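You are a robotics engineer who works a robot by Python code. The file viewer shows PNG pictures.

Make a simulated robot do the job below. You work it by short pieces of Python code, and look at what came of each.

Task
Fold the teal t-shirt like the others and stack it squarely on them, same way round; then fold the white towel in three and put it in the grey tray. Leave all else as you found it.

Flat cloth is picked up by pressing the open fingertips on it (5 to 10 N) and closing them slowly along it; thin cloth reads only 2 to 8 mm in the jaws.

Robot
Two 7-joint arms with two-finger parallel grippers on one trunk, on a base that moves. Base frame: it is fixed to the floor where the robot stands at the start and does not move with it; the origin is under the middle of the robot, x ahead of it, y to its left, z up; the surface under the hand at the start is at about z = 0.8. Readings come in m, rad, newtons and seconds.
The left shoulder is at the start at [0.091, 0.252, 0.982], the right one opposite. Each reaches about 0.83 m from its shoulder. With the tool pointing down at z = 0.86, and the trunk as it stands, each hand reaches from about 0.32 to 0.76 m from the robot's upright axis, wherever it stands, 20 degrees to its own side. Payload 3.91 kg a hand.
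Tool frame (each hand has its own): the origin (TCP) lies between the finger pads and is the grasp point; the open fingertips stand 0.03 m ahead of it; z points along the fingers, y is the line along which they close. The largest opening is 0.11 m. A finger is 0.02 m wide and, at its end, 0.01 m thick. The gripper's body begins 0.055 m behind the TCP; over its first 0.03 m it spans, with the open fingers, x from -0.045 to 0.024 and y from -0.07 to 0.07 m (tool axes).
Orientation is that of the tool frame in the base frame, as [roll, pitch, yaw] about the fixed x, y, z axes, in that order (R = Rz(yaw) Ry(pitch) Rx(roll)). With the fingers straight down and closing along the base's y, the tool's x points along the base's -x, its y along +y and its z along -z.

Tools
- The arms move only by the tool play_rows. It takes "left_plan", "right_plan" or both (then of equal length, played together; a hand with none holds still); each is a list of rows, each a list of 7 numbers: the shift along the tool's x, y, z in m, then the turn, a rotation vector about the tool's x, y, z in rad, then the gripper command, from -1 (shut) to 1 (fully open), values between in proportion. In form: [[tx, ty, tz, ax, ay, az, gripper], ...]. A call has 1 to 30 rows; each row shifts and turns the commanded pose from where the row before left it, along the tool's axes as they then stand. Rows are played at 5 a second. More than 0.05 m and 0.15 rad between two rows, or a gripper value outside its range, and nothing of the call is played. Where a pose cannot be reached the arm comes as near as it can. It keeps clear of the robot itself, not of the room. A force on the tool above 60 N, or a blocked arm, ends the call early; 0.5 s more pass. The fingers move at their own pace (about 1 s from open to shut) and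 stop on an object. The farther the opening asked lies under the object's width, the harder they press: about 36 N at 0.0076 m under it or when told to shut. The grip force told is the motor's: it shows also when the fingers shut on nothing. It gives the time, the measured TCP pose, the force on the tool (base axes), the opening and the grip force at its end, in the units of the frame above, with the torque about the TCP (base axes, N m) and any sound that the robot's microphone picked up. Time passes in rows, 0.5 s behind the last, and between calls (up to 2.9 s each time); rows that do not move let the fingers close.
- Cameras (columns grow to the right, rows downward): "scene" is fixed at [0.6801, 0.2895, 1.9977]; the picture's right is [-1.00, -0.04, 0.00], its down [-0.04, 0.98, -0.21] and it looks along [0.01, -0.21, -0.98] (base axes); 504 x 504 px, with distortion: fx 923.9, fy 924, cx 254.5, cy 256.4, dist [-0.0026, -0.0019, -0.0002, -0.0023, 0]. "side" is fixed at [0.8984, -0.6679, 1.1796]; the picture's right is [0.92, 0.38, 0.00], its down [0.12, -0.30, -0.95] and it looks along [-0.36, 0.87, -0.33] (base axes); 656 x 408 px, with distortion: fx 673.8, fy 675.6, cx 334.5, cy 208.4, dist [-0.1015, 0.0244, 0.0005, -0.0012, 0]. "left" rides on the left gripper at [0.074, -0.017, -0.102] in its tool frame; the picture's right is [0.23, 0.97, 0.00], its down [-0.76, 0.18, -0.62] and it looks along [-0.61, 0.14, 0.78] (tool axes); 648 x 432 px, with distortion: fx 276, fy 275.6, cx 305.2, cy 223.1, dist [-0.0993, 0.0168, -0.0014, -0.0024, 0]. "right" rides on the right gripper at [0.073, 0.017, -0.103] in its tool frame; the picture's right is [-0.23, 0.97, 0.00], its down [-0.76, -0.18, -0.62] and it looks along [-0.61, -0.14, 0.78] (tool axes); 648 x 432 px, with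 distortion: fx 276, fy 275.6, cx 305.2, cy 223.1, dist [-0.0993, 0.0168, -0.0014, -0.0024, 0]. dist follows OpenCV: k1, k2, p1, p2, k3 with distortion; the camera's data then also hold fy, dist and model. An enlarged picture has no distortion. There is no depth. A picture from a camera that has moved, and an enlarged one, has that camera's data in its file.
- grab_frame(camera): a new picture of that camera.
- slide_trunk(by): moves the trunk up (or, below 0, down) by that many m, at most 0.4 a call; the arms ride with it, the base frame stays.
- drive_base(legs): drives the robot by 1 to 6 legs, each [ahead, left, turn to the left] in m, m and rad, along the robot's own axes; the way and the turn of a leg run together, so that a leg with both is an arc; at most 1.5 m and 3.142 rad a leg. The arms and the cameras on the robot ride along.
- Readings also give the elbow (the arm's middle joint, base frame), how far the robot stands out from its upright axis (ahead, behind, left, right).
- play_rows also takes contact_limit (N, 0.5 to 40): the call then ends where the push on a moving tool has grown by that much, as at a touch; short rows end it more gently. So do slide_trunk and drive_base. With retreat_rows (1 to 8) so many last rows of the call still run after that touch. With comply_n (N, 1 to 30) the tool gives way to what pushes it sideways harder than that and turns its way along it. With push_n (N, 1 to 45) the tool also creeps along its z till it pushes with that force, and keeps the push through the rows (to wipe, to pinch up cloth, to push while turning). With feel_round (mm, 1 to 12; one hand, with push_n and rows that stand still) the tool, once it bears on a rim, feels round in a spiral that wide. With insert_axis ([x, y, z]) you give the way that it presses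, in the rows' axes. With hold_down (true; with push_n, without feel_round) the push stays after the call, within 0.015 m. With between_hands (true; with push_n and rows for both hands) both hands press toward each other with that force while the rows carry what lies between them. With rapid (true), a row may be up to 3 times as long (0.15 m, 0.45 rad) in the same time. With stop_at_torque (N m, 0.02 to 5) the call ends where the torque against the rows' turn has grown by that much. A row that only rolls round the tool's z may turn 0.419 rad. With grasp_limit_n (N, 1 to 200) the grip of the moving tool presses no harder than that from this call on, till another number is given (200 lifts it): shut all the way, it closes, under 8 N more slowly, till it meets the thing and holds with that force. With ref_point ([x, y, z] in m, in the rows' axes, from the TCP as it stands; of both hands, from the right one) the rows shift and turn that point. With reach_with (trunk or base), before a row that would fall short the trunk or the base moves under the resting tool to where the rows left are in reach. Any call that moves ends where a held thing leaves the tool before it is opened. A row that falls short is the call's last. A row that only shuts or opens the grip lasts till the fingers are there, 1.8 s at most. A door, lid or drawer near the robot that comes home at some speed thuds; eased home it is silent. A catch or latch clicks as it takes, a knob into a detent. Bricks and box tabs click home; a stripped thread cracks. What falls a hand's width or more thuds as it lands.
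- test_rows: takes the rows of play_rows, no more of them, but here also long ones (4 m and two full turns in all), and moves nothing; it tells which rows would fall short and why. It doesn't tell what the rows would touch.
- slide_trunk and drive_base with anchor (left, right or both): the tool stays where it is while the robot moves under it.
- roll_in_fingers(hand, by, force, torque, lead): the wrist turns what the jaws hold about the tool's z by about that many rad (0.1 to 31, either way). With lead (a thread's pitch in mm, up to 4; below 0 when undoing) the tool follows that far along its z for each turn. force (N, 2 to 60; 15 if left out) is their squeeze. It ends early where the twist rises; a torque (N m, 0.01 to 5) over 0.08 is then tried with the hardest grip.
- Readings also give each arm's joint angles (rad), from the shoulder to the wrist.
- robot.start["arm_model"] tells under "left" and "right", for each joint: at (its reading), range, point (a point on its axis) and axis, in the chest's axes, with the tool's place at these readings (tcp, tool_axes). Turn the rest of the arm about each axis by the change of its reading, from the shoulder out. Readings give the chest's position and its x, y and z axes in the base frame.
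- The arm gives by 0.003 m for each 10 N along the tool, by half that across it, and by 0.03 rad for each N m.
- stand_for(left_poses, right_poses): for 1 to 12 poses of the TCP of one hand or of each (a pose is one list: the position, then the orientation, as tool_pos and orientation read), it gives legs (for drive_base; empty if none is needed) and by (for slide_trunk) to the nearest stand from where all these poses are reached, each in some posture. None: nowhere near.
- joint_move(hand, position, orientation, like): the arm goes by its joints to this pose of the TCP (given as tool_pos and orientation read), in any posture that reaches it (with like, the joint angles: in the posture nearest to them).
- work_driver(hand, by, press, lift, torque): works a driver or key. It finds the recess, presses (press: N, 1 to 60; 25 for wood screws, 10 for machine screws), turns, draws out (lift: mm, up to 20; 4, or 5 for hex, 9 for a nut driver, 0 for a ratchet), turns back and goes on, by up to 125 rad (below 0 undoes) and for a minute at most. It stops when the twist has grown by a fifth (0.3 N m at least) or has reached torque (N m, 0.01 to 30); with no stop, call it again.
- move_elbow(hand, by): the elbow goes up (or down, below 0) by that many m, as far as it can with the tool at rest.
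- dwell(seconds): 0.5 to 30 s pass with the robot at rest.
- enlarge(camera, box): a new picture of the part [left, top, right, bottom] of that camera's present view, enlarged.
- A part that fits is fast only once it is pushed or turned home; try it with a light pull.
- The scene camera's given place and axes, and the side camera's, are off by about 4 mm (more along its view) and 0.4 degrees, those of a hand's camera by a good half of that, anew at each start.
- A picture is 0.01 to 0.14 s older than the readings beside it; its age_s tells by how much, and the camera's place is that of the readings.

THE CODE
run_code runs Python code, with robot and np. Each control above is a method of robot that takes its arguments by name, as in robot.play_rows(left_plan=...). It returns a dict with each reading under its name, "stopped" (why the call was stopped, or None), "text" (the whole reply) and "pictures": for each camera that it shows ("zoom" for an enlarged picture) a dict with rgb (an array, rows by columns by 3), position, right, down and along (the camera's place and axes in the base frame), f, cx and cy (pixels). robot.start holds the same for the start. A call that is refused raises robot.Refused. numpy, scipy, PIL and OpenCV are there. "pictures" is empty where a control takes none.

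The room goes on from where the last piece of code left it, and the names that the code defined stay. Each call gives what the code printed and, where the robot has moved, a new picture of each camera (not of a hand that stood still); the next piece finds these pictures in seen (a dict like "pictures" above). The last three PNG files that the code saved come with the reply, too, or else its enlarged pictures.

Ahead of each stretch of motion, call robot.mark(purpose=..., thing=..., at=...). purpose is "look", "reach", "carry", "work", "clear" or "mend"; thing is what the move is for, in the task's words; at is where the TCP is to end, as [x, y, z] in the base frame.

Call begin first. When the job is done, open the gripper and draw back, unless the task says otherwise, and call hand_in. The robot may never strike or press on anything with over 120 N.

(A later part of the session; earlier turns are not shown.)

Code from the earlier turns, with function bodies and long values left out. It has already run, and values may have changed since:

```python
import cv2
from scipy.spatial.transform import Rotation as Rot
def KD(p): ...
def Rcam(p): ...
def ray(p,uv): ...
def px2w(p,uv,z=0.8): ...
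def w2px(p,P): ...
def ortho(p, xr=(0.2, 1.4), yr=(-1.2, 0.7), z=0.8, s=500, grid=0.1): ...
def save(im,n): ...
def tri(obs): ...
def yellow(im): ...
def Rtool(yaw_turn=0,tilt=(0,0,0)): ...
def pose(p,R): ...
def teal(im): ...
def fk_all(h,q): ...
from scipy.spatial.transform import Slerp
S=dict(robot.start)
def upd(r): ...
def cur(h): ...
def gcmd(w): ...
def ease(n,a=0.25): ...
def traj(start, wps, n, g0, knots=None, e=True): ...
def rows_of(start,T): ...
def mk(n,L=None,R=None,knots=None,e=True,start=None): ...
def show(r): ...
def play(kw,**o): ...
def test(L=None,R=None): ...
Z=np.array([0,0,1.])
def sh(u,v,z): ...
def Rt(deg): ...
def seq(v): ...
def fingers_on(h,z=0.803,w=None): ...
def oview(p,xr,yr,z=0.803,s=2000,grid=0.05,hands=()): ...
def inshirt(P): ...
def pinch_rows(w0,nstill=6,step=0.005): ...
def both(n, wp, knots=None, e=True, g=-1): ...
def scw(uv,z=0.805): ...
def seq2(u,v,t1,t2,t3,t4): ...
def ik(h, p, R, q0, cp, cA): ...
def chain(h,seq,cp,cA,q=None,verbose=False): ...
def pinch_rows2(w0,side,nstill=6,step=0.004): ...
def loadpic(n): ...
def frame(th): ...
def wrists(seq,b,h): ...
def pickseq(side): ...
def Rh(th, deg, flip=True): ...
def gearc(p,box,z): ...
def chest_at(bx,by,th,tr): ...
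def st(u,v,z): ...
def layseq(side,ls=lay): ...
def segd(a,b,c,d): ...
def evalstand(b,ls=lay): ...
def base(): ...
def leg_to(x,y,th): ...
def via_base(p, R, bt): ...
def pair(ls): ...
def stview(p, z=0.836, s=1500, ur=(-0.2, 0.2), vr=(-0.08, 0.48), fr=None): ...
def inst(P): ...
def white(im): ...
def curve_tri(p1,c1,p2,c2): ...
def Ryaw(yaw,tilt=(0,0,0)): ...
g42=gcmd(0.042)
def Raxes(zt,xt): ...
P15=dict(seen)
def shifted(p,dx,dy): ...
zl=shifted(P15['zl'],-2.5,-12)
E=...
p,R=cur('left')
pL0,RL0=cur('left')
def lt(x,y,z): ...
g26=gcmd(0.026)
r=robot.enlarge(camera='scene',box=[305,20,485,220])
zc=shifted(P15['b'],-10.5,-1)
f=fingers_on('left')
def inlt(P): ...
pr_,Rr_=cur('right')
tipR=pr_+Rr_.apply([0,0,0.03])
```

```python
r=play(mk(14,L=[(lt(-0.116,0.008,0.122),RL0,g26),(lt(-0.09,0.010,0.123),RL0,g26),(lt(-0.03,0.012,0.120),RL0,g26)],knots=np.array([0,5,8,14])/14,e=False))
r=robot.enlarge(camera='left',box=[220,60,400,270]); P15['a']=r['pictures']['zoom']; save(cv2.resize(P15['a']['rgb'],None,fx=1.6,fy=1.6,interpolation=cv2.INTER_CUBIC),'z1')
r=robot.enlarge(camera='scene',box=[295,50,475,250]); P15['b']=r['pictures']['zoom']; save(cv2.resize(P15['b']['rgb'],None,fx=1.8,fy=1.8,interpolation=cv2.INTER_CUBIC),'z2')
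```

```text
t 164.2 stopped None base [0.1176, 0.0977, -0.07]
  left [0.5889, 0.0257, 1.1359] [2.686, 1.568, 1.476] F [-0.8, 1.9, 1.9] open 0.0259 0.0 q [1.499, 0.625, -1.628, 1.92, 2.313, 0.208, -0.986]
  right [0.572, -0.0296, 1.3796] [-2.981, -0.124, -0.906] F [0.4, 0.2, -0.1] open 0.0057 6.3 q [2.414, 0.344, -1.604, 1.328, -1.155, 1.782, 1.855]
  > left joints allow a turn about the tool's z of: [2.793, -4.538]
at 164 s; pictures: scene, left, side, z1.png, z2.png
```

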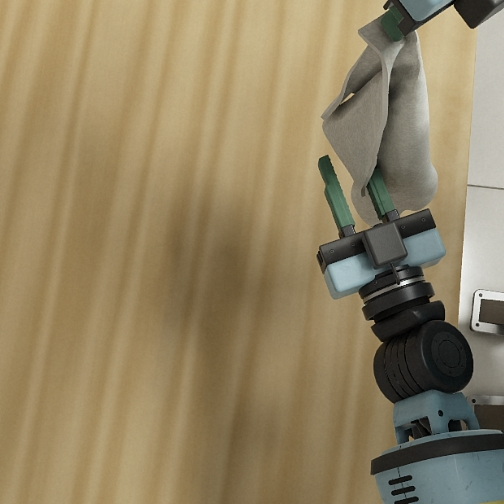

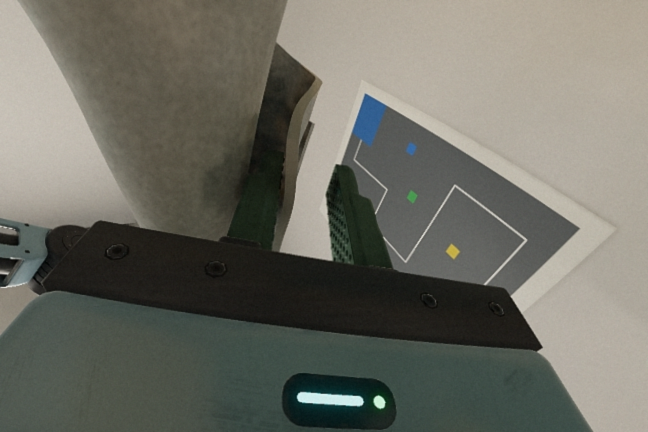

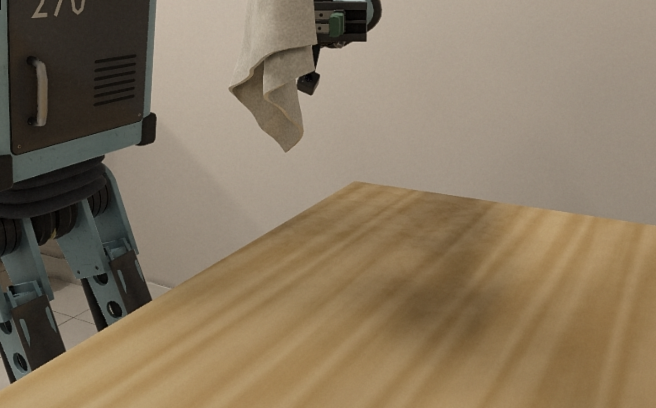

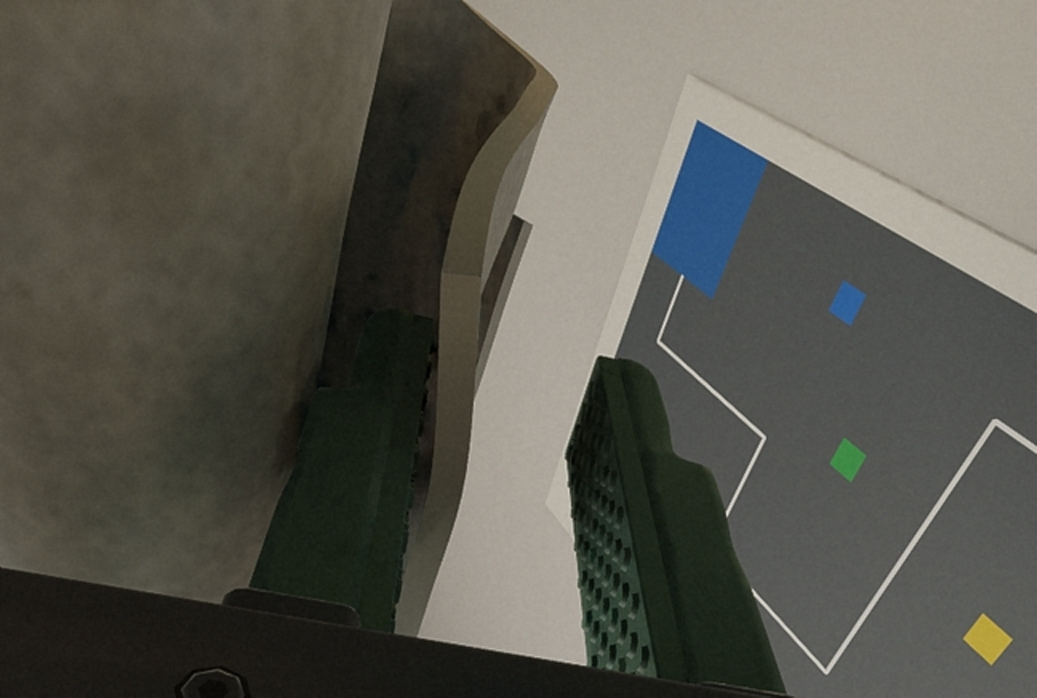

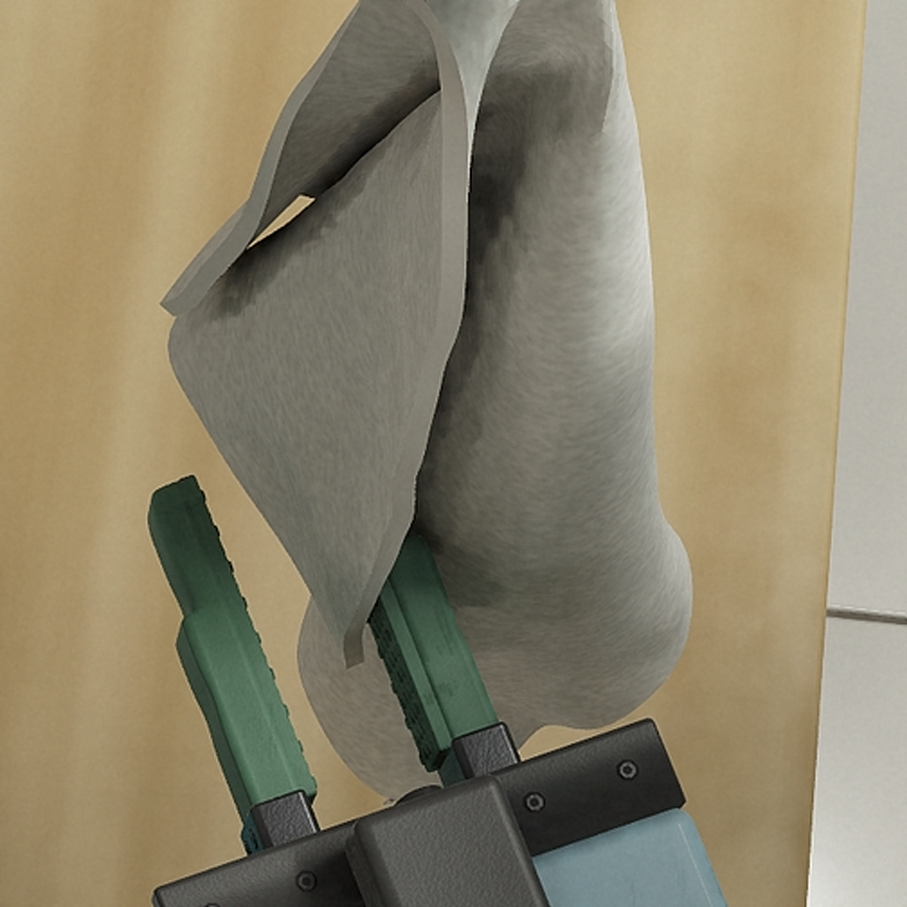

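```python
r=play(mk(8,L=[(lt(-0.018,0.012,0.118),RL0,g26),(lt(-0.018,0.008,0.118),RL0,-1),(lt(-0.018,0.008,0.118),RL0,-1)],knots=np.array([0,2,5,8])/8,e=False))
r=robot.enlarge(camera='scene',box=[295,50,475,250]); P15['b']=r['pictures']['zoom']; save(P15['b']['rgb'],'z2')
r=robot.enlarge(camera='left',box=[220,60,400,270]); P15['a']=r['pictures']['zoom']; save(P15['a']['rgb'],'z1')
print(cur('left')[1].as_matrix().round(3))
```

```text
t 166.3 stopped None base [0.1176, 0.0977, -0.07]
  left [0.5844, 0.0246, 1.1229] [0.281, 1.569, -0.928] F [-0.7, 1.9, 1.8] open 0.003 36.6 q [1.447, 0.621, -1.609, 1.918, 2.267, 0.211, -0.984]
  right [0.5722, -0.0296, 1.3793] [-2.981, -0.124, -0.906] F [0.4, 0.0, -0.3] open 0.0057 5.7 q [2.414, 0.344, -1.604, 1.328, -1.155, 1.782, 1.855]
  > left joints allow a turn about the tool's z of: [2.793, -4.538]
[[ 0.001  0.935  0.354]
 [-0.001  0.354 -0.935]
 [-1.     0.     0.002]]
at 167 s; pictures: scene, left, side, z2.png, z1.png
```

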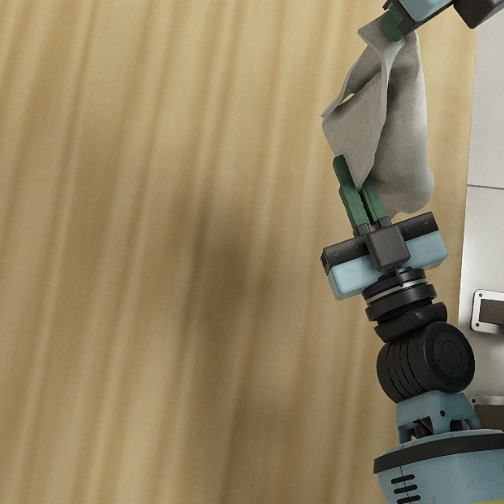

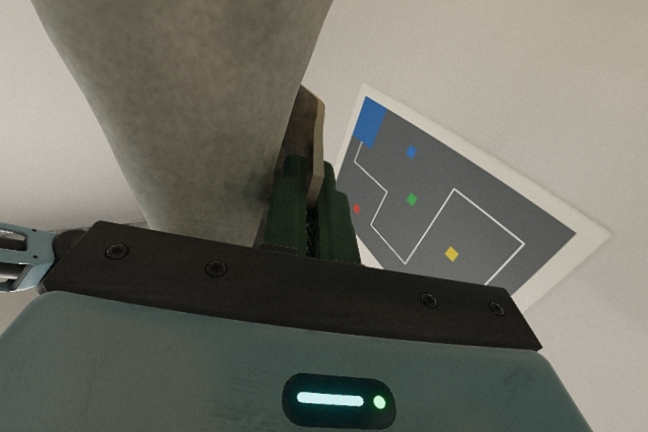

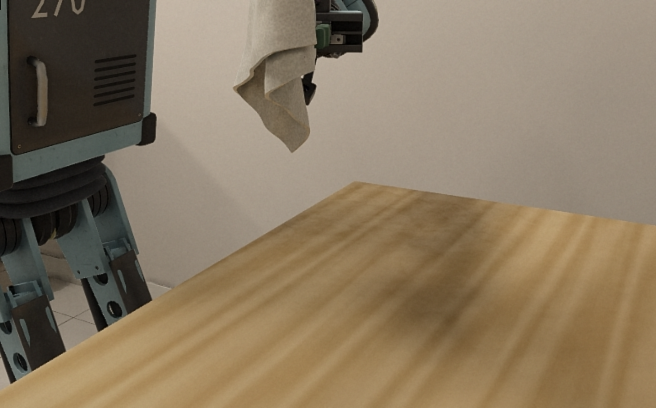

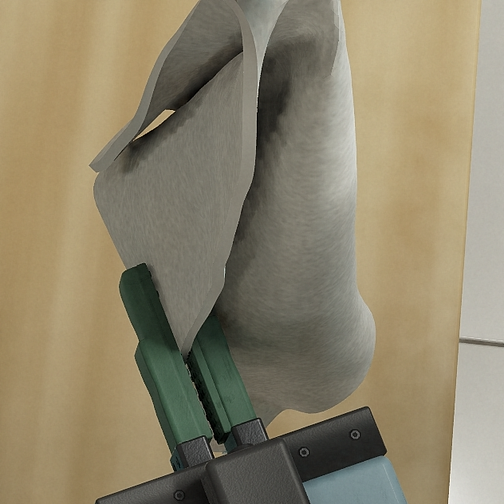

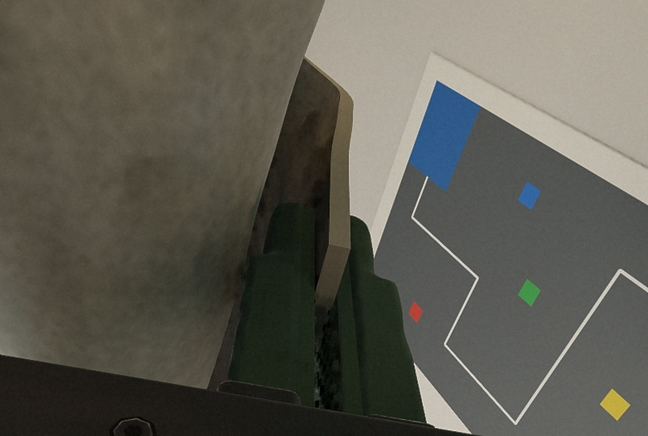

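```python
TW=-0.07; U3,V3=frame(TW); O3=np.array([0.118,0.098,0])
def tw(u,v,z): return O3+u*U3+v*V3+z*Z
def intw(P): P=np.atleast_2d(P); return np.c_[(P-O3)@U3,(P-O3)@V3,P[:,2]].round(4)
def RLt(deg): return Ryaw(TW+np.pi/2,-np.radians(deg)*V3)
def RRt(deg): return Ryaw(TW-np.pi/2,-np.radians(deg)*V3)
print(RLt(20).apply([0,0,1]),intw(cur('left')[0]),intw(cur('right')[0]))
robot.mark(purpose='work',thing='white towel',at=list(tw(0.52,0.117,1.225)))
Lw=[(tw(0.50,0.06,1.155),Slerp([0,1],Rot.concatenate([cur('left')[1],RLt(0)]))(0.5),-1),(tw(0.52,0.117,1.225),RLt(0),-1)]
Rw=[(tw(0.495,-0.11,1.305),Slerp([0,1],Rot.concatenate([cur('right')[1],RRt(0)]))(0.5),-1),(tw(0.52,-0.117,1.213),RRt(0),-1)]
kw=mk(18,Lw,Rw,knots=np.array([0,.5,1])); t=robot.test_rows(**kw)['text']; print(t)
if 'every row' in t: r=play(kw)
```

```text
[ 0.34118254 -0.02392186 -0.93969262] [[ 0.4704 -0.0406  1.1229]] [[ 0.462  -0.0955  1.3793]]
every row is in reach
t 170.8 stopped None base [0.1176, 0.0977, -0.07]
  left [0.6452, 0.1789, 1.2256] [-3.141, -0.002, 1.499] F [0.0, -0.2, 0.1] open 0.003 36.0 q [2.384, 0.269, -2.154, 1.272, 2.274, -1.449, -0.803]
  right [0.6283, -0.0551, 1.2133] [3.138, -0.003, -1.639] F [0.0, 0.2, -0.2] open 0.0057 5.4 q [2.168, 0.347, -1.799, 1.288, -1.166, 1.618, 2.475]
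  > left joints allow a turn about the tool's z of: [2.269, -4.014]
  > right joints allow a turn about the tool's z of: [0.524, -5.411]
at 171 s; pictures: scene, right, left, side
```

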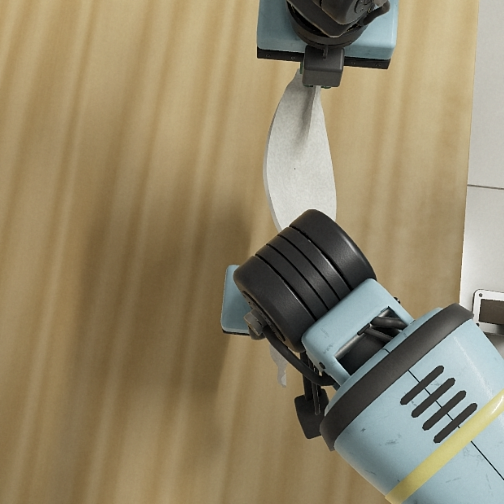

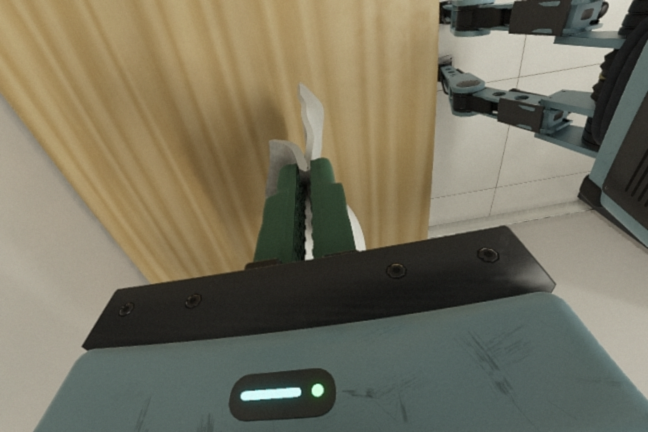

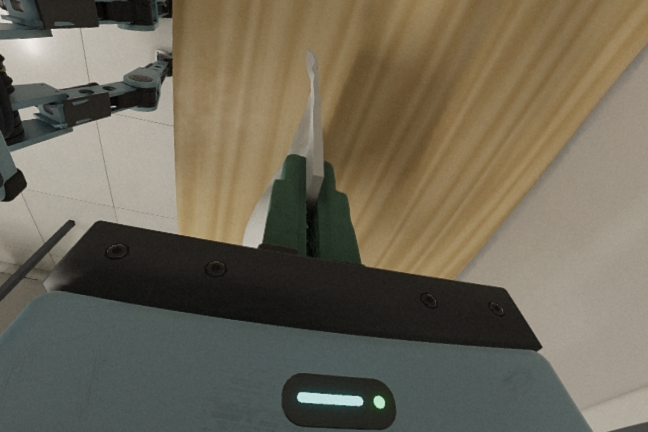

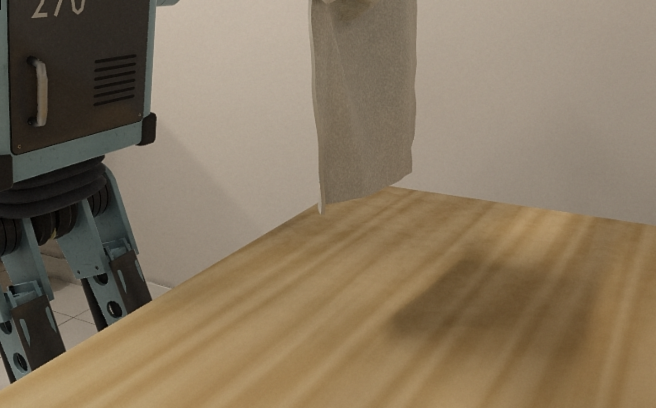

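```python
P16=dict(seen)
X1,res=tri([(seen['side'],(322,215)),(seen['right'],(301,85))]); print(intw(X1),res)
X2,res=tri([(seen['side'],(412,172)),(seen['left'],(311,52))]); print(intw(X2),res,np.linalg.norm(X1-X2))
r=upd(robot.slide_trunk(by=-0.10)); show(r); print(S['chest position'],S['chest axes'])
r=play(mk(3,[(tw(0.52,0.127,1.125),RLt(0),-1)],[(tw(0.52,-0.127,1.113),RRt(0),-1)]))
```

```text
[[ 0.5237 -0.1197  0.9434]] [array([ 0.6, -0.1]), array([ 0.3, -0.4])]
[[0.5215 0.1533 0.9203]] [array([-1.1, -0. ]), array([ 1.2, -0.1])] 0.2740031739431246
t 175.2 stopped None base [0.1176, 0.0977, -0.07]
  left [0.6458, 0.1784, 1.1267] [-3.137, 0.002, 1.498] F [-0.2, -0.3, 0.1] open 0.003 35.8 q [2.133, 0.403, -1.176, 1.499, 1.646, -2.011, -0.445]
  right [0.628, -0.0554, 1.1154] [3.138, 0.0, -1.637] F [0.0, -0.3, 0.3] open 0.0057 5.2 q [2.32, 0.45, -1.485, 1.522, -1.314, 1.791, 2.681]
[0.162, 0.0923, 1.1493] [[0.8935, -0.0614, -0.4448], [0.0686, 0.9976, 0.0001], [0.4438, -0.0306, 0.8956]]
t 176.6 stopped None base [0.1176, 0.0977, -0.07]
  left [0.6459, 0.188, 1.1228] [-3.136, 0.002, 1.499] F [-0.1, -0.4, 0.0] open 0.003 36.0 q [2.19, 0.454, -1.276, 1.522, 1.709, -1.939, -0.457]
  right [0.6285, -0.065, 1.1106] [-3.138, 0.0, -1.646] F [0.0, 0.8, 0.2] open 0.0057 5.4 q [2.358, 0.48, -1.559, 1.545, -1.285, 1.738, 2.667]
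  > left joints allow a turn about the tool's z of: [2.443, -3.491]
  > right joints allow a turn about the tool's z of: [0.349, -5.585]
at 177 s; pictures: scene, right, left, side
```

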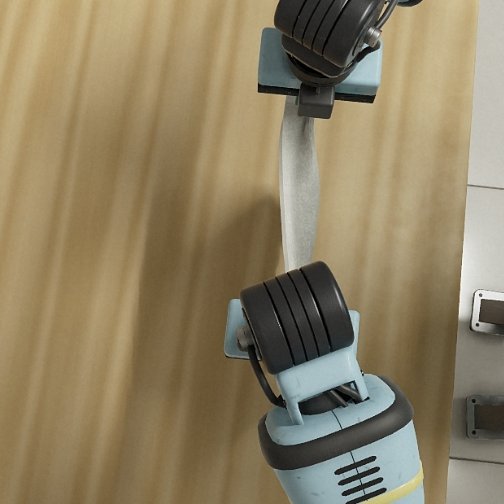

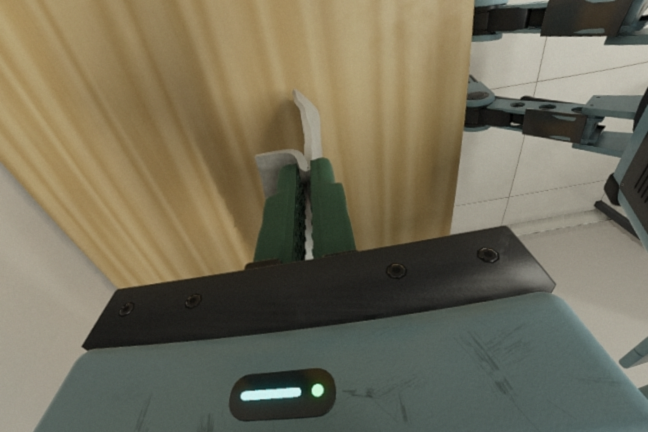

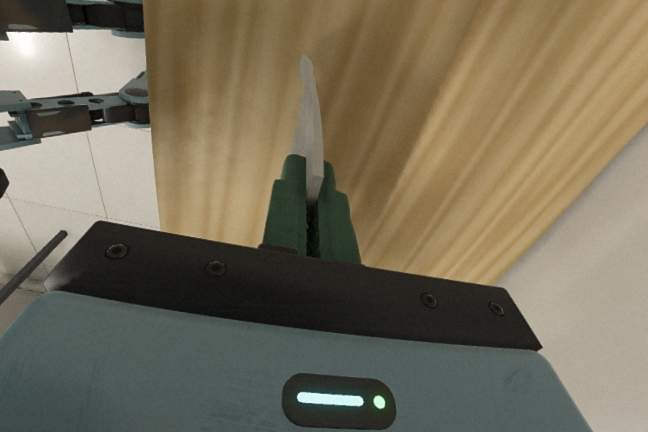

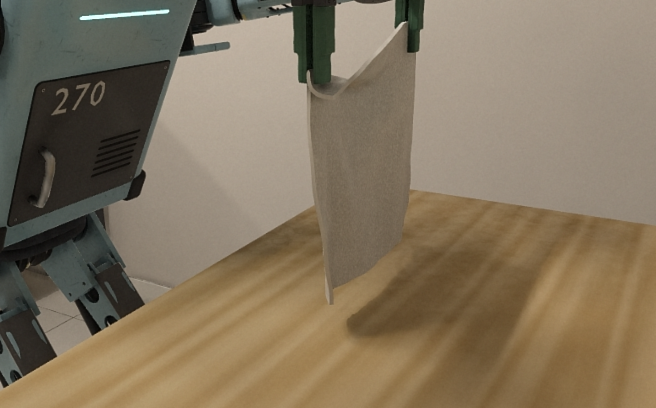

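```python
P17=dict(seen)
r=robot.enlarge(camera='side',box=[270,0,450,310]); zs=r['pictures']['zoom']; save(cv2.resize(zs['rgb'],None,fx=2,fy=2,interpolation=cv2.INTER_CUBIC),'z1')
r=robot.enlarge(camera='right',box=[240,75,360,215]); zr=r['pictures']['zoom']; save(zr['rgb'],'z2')
r=robot.enlarge(camera='left',box=[250,40,370,230]); zl=r['pictures']['zoom']; save(zl['rgb'],'z3')
X1,res=tri([(seen['side'],(331,304)),(seen['right'],(295,90))]); print(intw(X1),res)
X2,res=tri([(seen['side'],(402,241)),(seen['left'],(304,55))]); print(intw(X2),res,np.linalg.norm(X1-X2))
X3,res=tri([(seen['side'],(333,96)),(seen['right'],(255,155))]); print('C1',intw(X3),res)
X4,res=tri([(seen['side'],(406,23)),(seen['left'],(316,177))]); print('C4',intw(X4),res,np.linalg.norm(X4-X2))
```

```text
[[ 0.5353 -0.1239  0.8442]] [array([-0.1,  0. ]), array([-0.1,  0.1])]
[[0.5107 0.1558 0.8134]] [array([-0.1, -0. ]), array([ 0.1, -0. ])] 0.2824062581348238
C1 [[ 0.5463 -0.1426  1.0727]] [array([-1.1,  0.6]), array([-1.4,  1.7])]
C4 [[0.5155 0.1447 1.124 ]] [array([3.4, 0.2]), array([-10.6,   1.4])] 0.3108151459296407
at 178 s; pictures: z1.png, z2.png, z3.png
```

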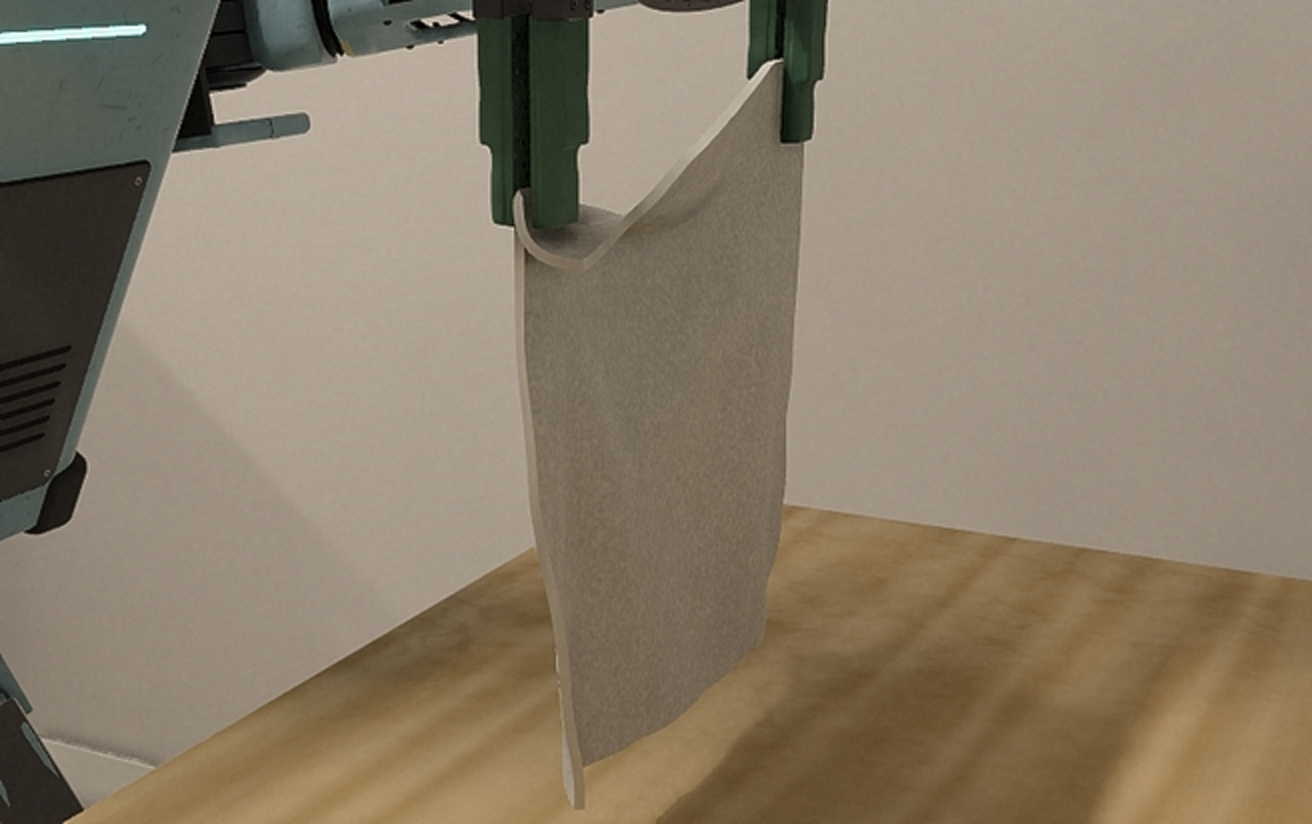

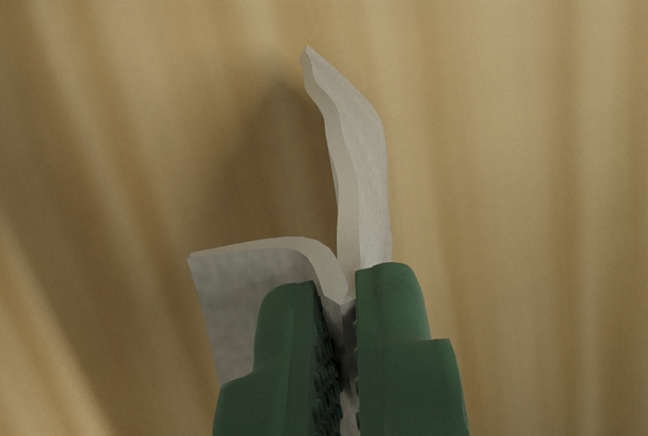

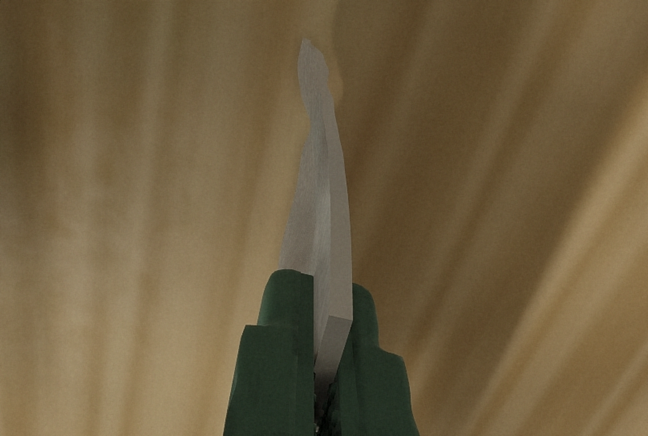

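```python
def tpair(ls,g=-1,half=0.127):
    L=[];R=[]
    for w in ls:
        u,h,tau,phi=w[:4]; gg=w[4] if len(w)>4 else g; out=w[5] if len(w)>5 else 0
        d=np.sin(np.radians(phi))*U3+np.cos(np.radians(phi))*Z
        tr=tw(u,-half-out,0.801+h); tl=tw(u,half+out,0.805+h)+0.036*d
        L.append((tl-RLt(tau).apply([0,0,0.03]),RLt(tau),gg)); R.append((tr-RRt(tau).apply([0,0,0.03]),RRt(tau),gg))
    return L,R
full=[(0.60,0.252,5,0),(0.56,0.225,12,-8),(0.48,0.15,15,-15),(0.41,0.085,8,-10),(0.385,0.058,-10,15),(0.393,0.026,-40,65),(0.40,0.05,-30,65,g26,0.035)]
test(*tpair(full,half=0.1255))
robot.mark(purpose='work',thing='white towel',at=list(tw(0.41,0.127,0.95)))
L,R=tpair(full[:4],half=0.1255)
kw=mk(22,L,R,knots=np.array([0,6,10,16,22])/22,e=False); t=robot.test_rows(**kw)['text']; print(t)
if 'every row' in t: r=play(kw)
```

```text
every row is in reach
every row is in reach
t 183.0 stopped None base [0.1176, 0.0977, -0.07]
  left [0.526, 0.1955, 0.955] [2.995, 0.0, 1.501] F [-0.1, 0.3, 0.2] open 0.003 35.8 q [2.082, 0.668, -1.614, 2.241, 1.447, -1.536, 0.003]
  right [0.5138, -0.0558, 0.9164] [-3.004, -0.004, -1.64] F [0.4, 0.5, 0.0] open 0.0057 5.4 q [1.534, 0.583, -1.152, 2.204, -1.986, 1.895, 3.012]
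  > left joints allow a turn about the tool's z of: [2.967, -2.967]
  > right joints allow a turn about the tool's z of: [0.0, -6.109]
at 183 s; pictures: scene, right, left, side
```

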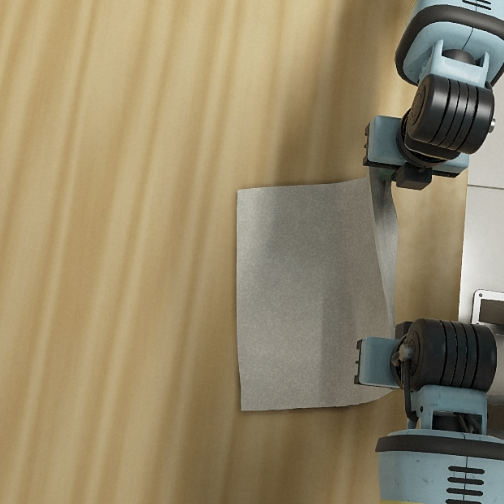

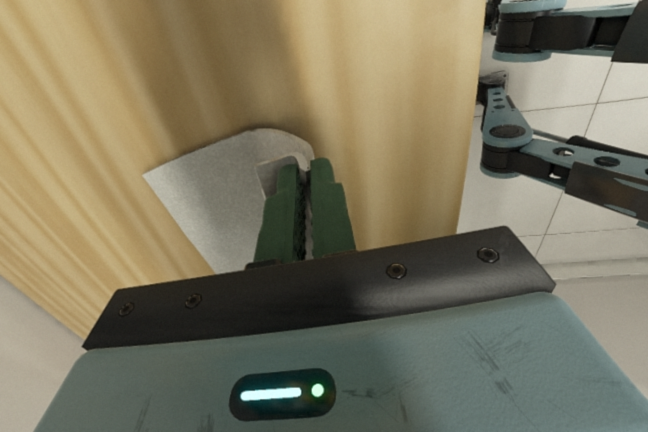

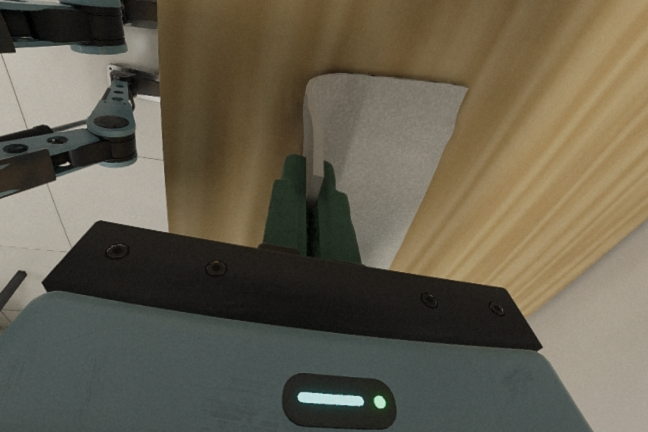

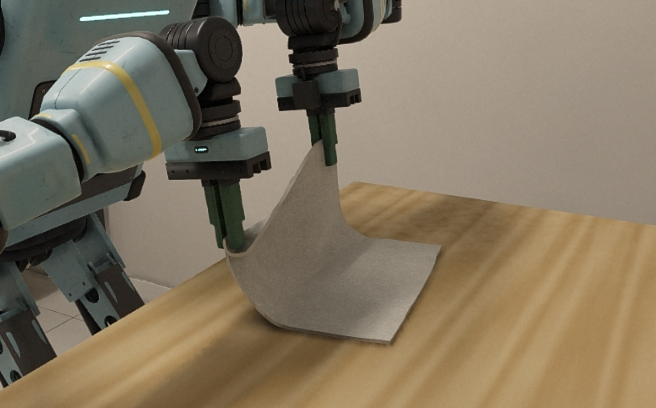

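```python
P18=dict(seen); sc=seen['scene']
print('elbows',S['left_elbow'],S['right_elbow'],intw(S['right_elbow']))
print('scene',intw(scw([(237,190),(241,411),(367,179),(350,406),(237,300)],0.804)).tolist())
print('left',intw(px2w(seen['left'],[(468,88),(350,73),(392,268)],0.807)).tolist())
print('right',intw(px2w(seen['right'],[(143,174),(245,131),(214,272)],0.803)).tolist())
save(oview(sc,(0.45,0.8),(-0.15,0.3),z=0.804,s=1800),'a')
```

```text
elbows [0.4891, 0.506, 1.153] [0.4149, -0.338, 1.0109] [[ 0.3267 -0.4142  1.0109]]
scene [[0.6002, -0.1085, 0.804], [0.562, 0.1818, 0.804], [0.428, -0.1429, 0.804], [0.4242, 0.1604, 0.804], [0.5833, 0.0399, 0.804]]
left [[0.5693, 0.1824, 0.807], [0.4508, 0.1673, 0.807], [0.6034, -0.0719, 0.807]]
right [[0.594, -0.1114, 0.803], [0.4714, -0.1322, 0.803], [0.5842, 0.039, 0.803]]
at 183 s; pictures: a.png
```

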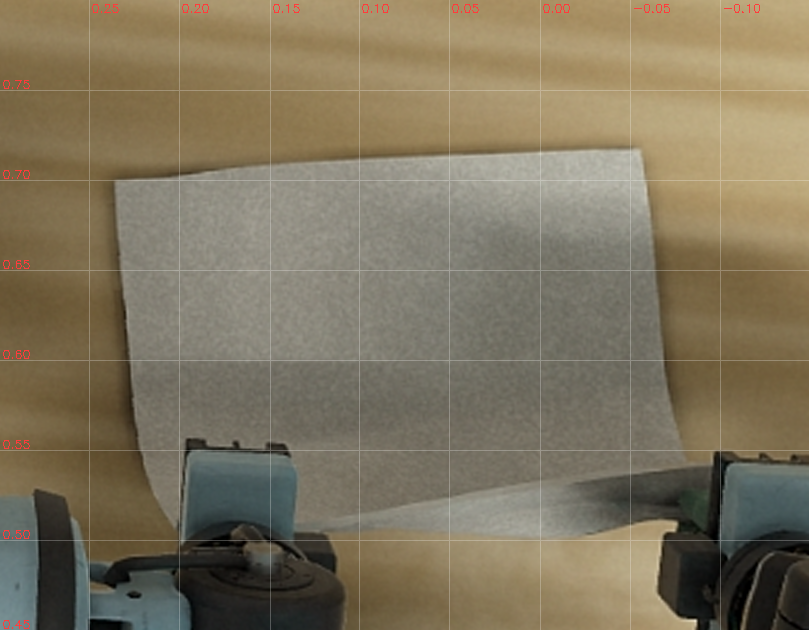

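```python
T4=TW+0.12; U4,V4=frame(T4); O4=tw(0.583,0.036,0)
def t4(p,q,z): return O4+p*U4+q*V4+z*Z
def in4(P): P=np.atleast_2d(P); return np.c_[(P-O4)@U4,(P-O4)@V4,P[:,2]].round(4)
def RL4(deg): return Ryaw(T4+np.pi/2,-np.radians(deg)*V4)
def RR4(deg): return Ryaw(T4-np.pi/2,-np.radians(deg)*V4)
def tpair4(ls,g=-1,qL=0.123,qR=-0.129):
    L=[];R=[]
    for w in ls:
        u,h,tau,phi=w[:4]; gg=w[4] if len(w)>4 else g; out=w[5] if len(w)>5 else 0
        d=np.sin(np.radians(phi))*U4+np.cos(np.radians(phi))*Z
        tr=t4(u,qR-out,0.801+h); tl=t4(u,qL+out,0.805+h)+0.036*d
        L.append((tl-RL4(tau).apply([0,0,0.03]),RL4(tau),gg)); R.append((tr-RR4(tau).apply([0,0,0.03]),RR4(tau),gg))
    return L,R
L,R=tpair4([(-0.198,0.06,-10,15),(-0.19,0.038,-28,50),(-0.178,0.025,-40,85)])
kw=mk(13,L,R,knots=np.array([0,5,9,13])/13,e=False); t=robot.test_rows(**kw)['text']; print(t)
if 'every row' in t:
    r=play(kw); print(S['left_elbow'],S['right_elbow'])
    r=robot.enlarge(camera='side',box=[190,190,460,370]); save(r['pictures']['zoom']['rgb'],'z1')
```

```text
every row is in reach
t 186.2 stopped None base [0.1176, 0.0977, -0.07]
  left [0.5734, 0.2102, 0.8561] [-2.445, -0.005, 1.622] F [1.9, -1.4, -0.2] open 0.003 35.5 q [1.81, 0.485, -1.637, 1.386, 1.998, -1.737, -0.538]
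  right [0.5503, -0.0431, 0.8488] [2.445, 0.005, -1.524] F [0.3, 0.1, -0.2] open 0.0057 5.2 q [1.819, 0.335, -1.681, 1.323, -1.185, 1.789, 2.468]
  > left joints allow a turn about the tool's z of: [2.443, -3.84]
  > right joints allow a turn about the tool's z of: [0.524, -5.411]
[0.5059, 0.4508, 1.069] [0.4732, -0.263, 1.067]
at 186 s; pictures: scene, right, left, side, z1.png
```

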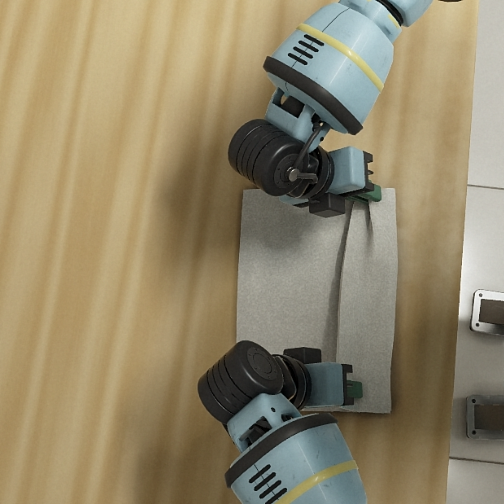

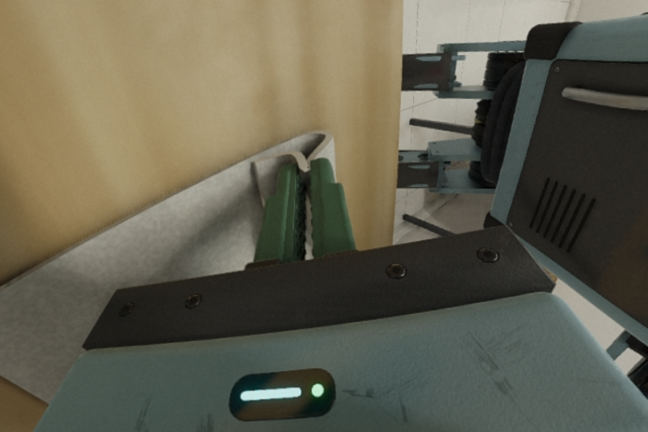

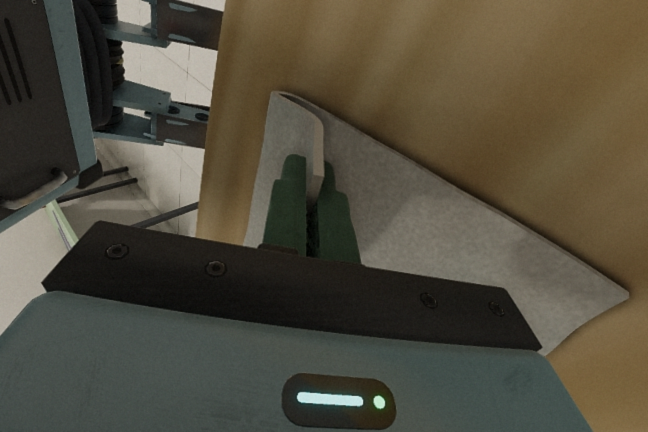

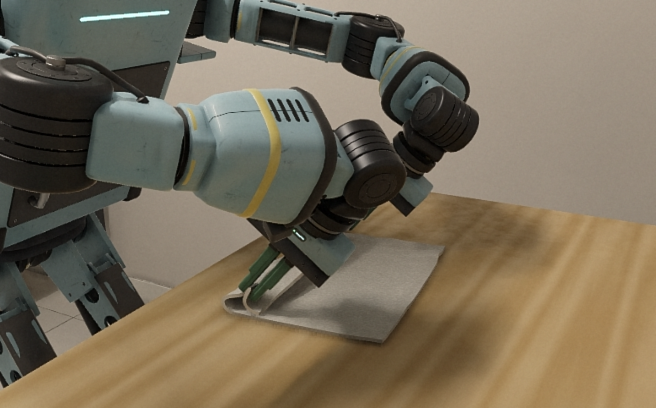

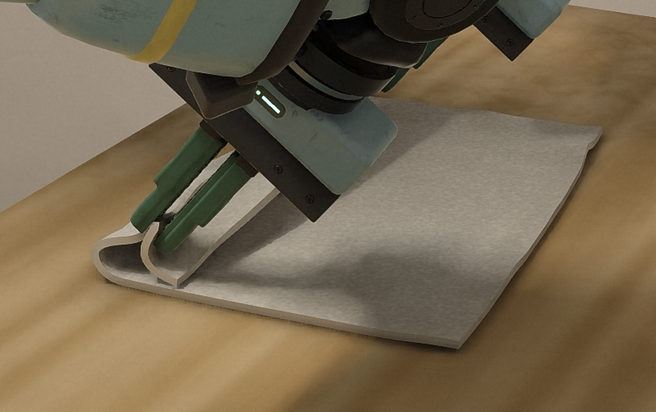

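```python
robot.mark(purpose='clear',thing='white towel',at=list(t4(-0.08,0.17,0.90)))
g22=gcmd(0.022)
L,R=tpair4([(-0.178,0.026,-40,85,g22),(-0.178,0.026,-40,85,g22),(-0.168,0.033,-36,85,g22,0.038)])
L.append((t4(-0.08,0.175,0.905),RL4(-8),g42)); R.append((t4(-0.09,-0.18,0.90),RR4(-8),g42))
kw=mk(14,L,R,knots=np.array([0,2,4,8,14])/14,e=False); t=robot.test_rows(**kw)['text']; print(t)
if 'every row' in t:
    r=play(kw)
    r=robot.enlarge(camera='side',box=[190,190,460,370]); save(r['pictures']['zoom']['rgb'],'z1')
```

```text
every row is in reach
t 189.6 stopped None base [0.1176, 0.0977, -0.07]
  left [0.6136, 0.2646, 0.9057] [-3.0, 0.004, 1.621] F [0.2, -0.3, 0.1] open 0.0418 0.1 q [1.957, 0.742, -1.607, 1.773, 1.628, -1.55, -0.422]
  right [0.6208, -0.0905, 0.9002] [2.998, -0.002, -1.519] F [0.0, -0.2, 0.1] open 0.0416 0.1 q [1.97, 0.539, -1.637, 1.581, -1.513, 1.562, 2.492]
  > left joints allow a turn about the tool's z of: [2.443, -3.316]
  > right joints allow a turn about the tool's z of: [0.524, -5.411]
at 190 s; pictures: scene, right, left, side, z1.png
```

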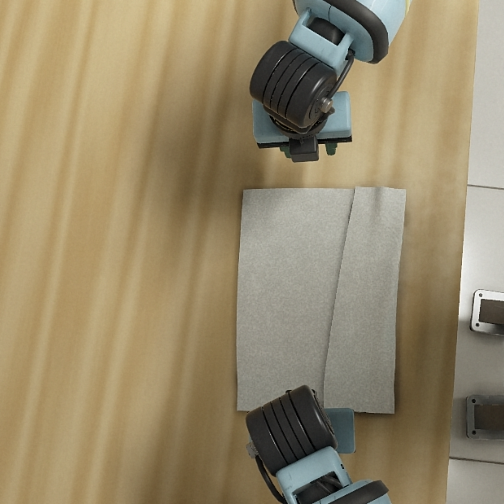

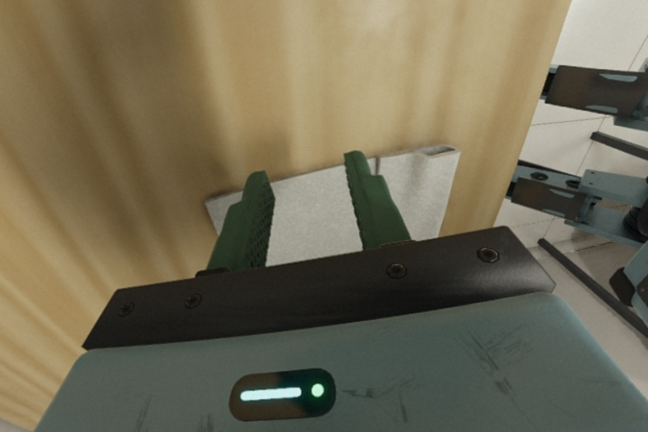

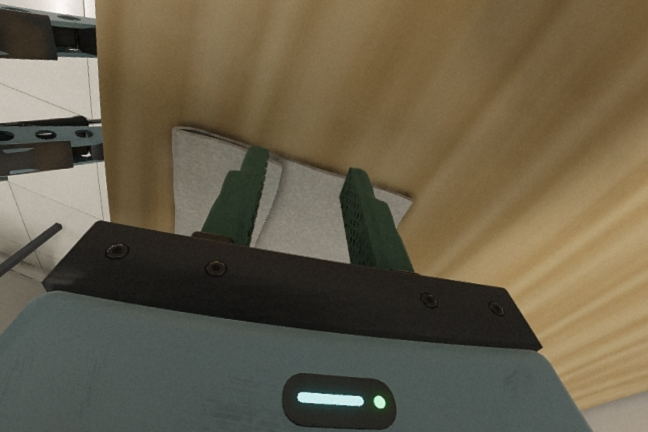

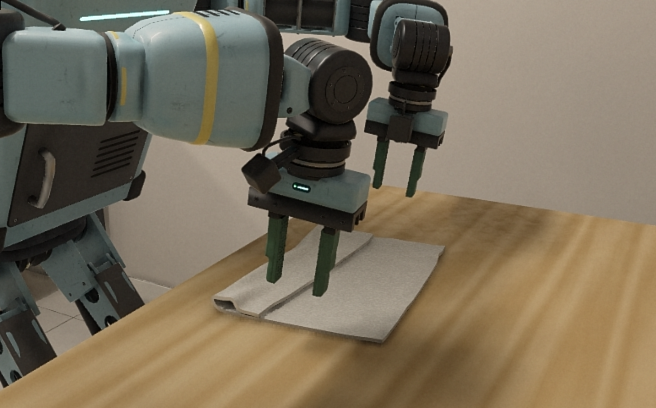

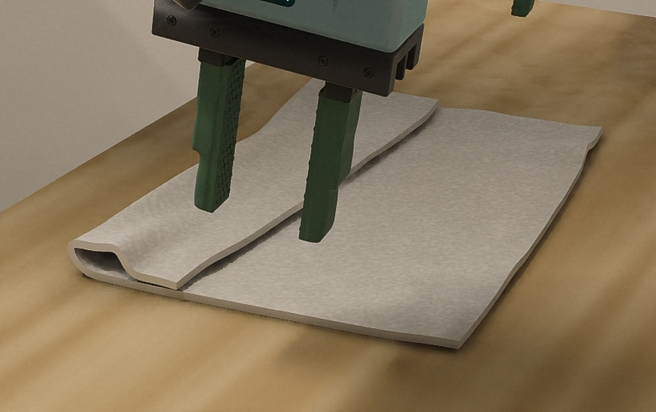

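```python
P19=dict(seen); sc=seen['scene']
save(oview(sc,(0.44,0.8),(-0.12,0.3),z=0.806,s=2000),'a')
print('far R,L',in4(scw([(243.5,189.5),(237,410.5)],0.804)).tolist())
print('fold R,mid,L',in4(scw([(406,189),(399,300),(395,413)],0.81)).tolist())
print('flap edge R,mid,L',in4(scw([(355,187),(336,300),(324,385)],0.81)).tolist())
print('left cam',in4(px2w(seen['left'],[(413,201),(282,163),(173,128)],0.811)).tolist())
print('right cam',in4(px2w(seen['right'],[(205,203),(378,158),(461,151)],0.806)).tolist())
r=robot.enlarge(camera='right',box=[350,120,480,200]); save(r['pictures']['zoom']['rgb'],'z1')
r=robot.enlarge(camera='left',box=[160,105,310,205]); save(r['pictures']['zoom']['rgb'],'z2')
```

```text
far R,L [[-0.009, -0.1461, 0.804], [0.0017, 0.1466, 0.804]]
fold R,mid,L [[-0.2262, -0.1428, 0.81], [-0.2103, 0.0072, 0.81], [-0.1991, 0.1523, 0.81]]
flap edge R,mid,L [[-0.1581, -0.1463, 0.81], [-0.1282, 0.0063, 0.81], [-0.1097, 0.116, 0.81]]
left cam [[0.0036, 0.148, 0.811], [-0.1068, 0.1488, 0.811], [-0.1972, 0.1539, 0.811]]
right cam [[-0.0115, -0.1485, 0.806], [-0.1572, -0.1457, 0.806], [-0.2315, -0.1318, 0.806]]
at 190 s; pictures: a.png, z1.png, z2.png
```

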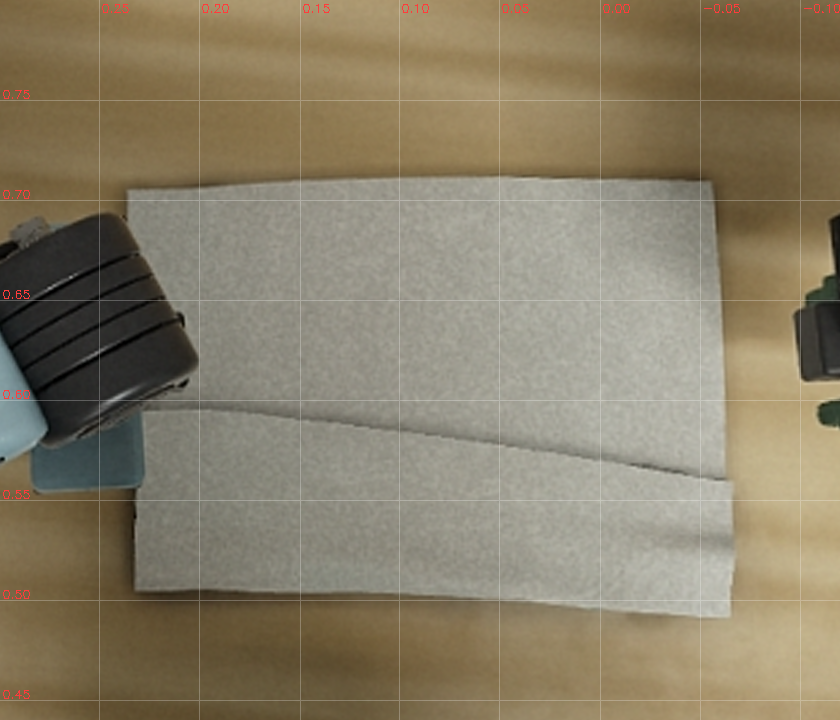

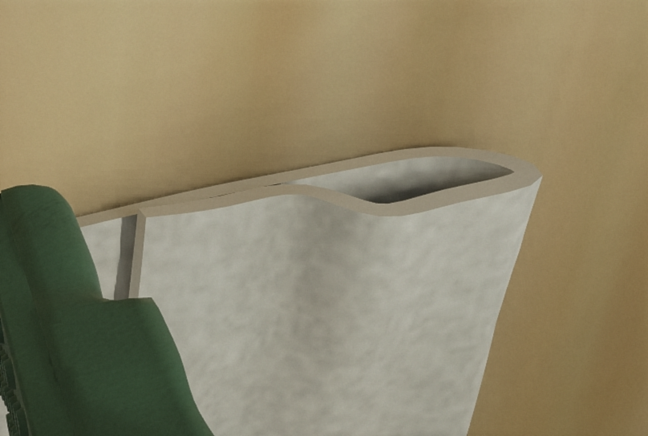

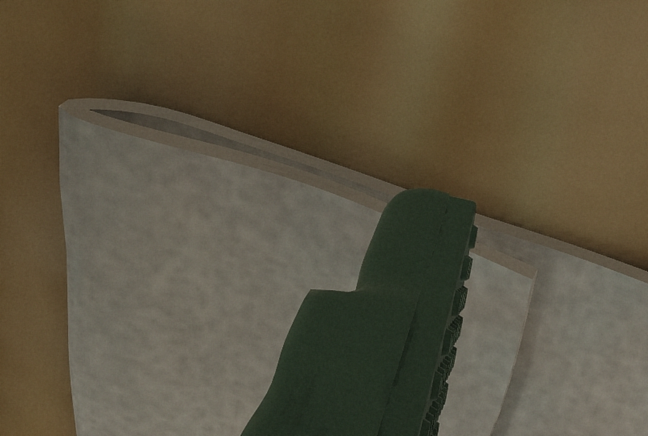

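```python
def rtip(p,q,h,tau,g): return (t4(p,q,0.7995+h)-RR4(tau).apply([0,0,0.03]),RR4(tau),g)
def ltip(p,q,h,tau,g): return (t4(p,q,0.8045+h)-RL4(tau).apply([0,0,0.03]),RL4(tau),g)
g54=gcmd(0.054)
robot.mark(purpose='mend',thing='white towel',at=list(rtip(-0.208,-0.131,0.011,6,0)[0]))
Rw=[rtip(-0.195,-0.14,0.045,4,g54),rtip(-0.209,-0.131,0.011,6,g54)]
test(R=Rw+[rtip(-0.14,-0.131,0.042,15,-1),rtip(-0.165,-0.131,0.016,30,-1),rtip(-0.175,-0.17,0.04,25,-1)])
r=play(mk(9,R=Rw,knots=np.array([0,0.6,1])))
r=robot.enlarge(camera='side',box=[190,250,330,340]); save(r['pictures']['zoom']['rgb'],'z1')
```

```text
every row is in reach
t 191.7 stopped None base [0.1176, 0.0977, -0.07]
  left [0.6136, 0.2645, 0.9055] [-3.0, 0.004, 1.621] F [0.2, -0.5, 0.5] open 0.0418 0.1 q [1.958, 0.742, -1.607, 1.773, 1.63, -1.55, -0.422]
  right [0.497, -0.0491, 0.8401] [-3.037, 0.0, -1.52] F [0.1, 0.2, 0.0] open 0.054 0.1 q [1.728, 0.639, -1.616, 2.178, -2.007, 1.511, 3.011]
  > right joints allow a turn about the tool's z of: [0.0, -6.283]
at 192 s; pictures: scene, right, side, z1.png
```

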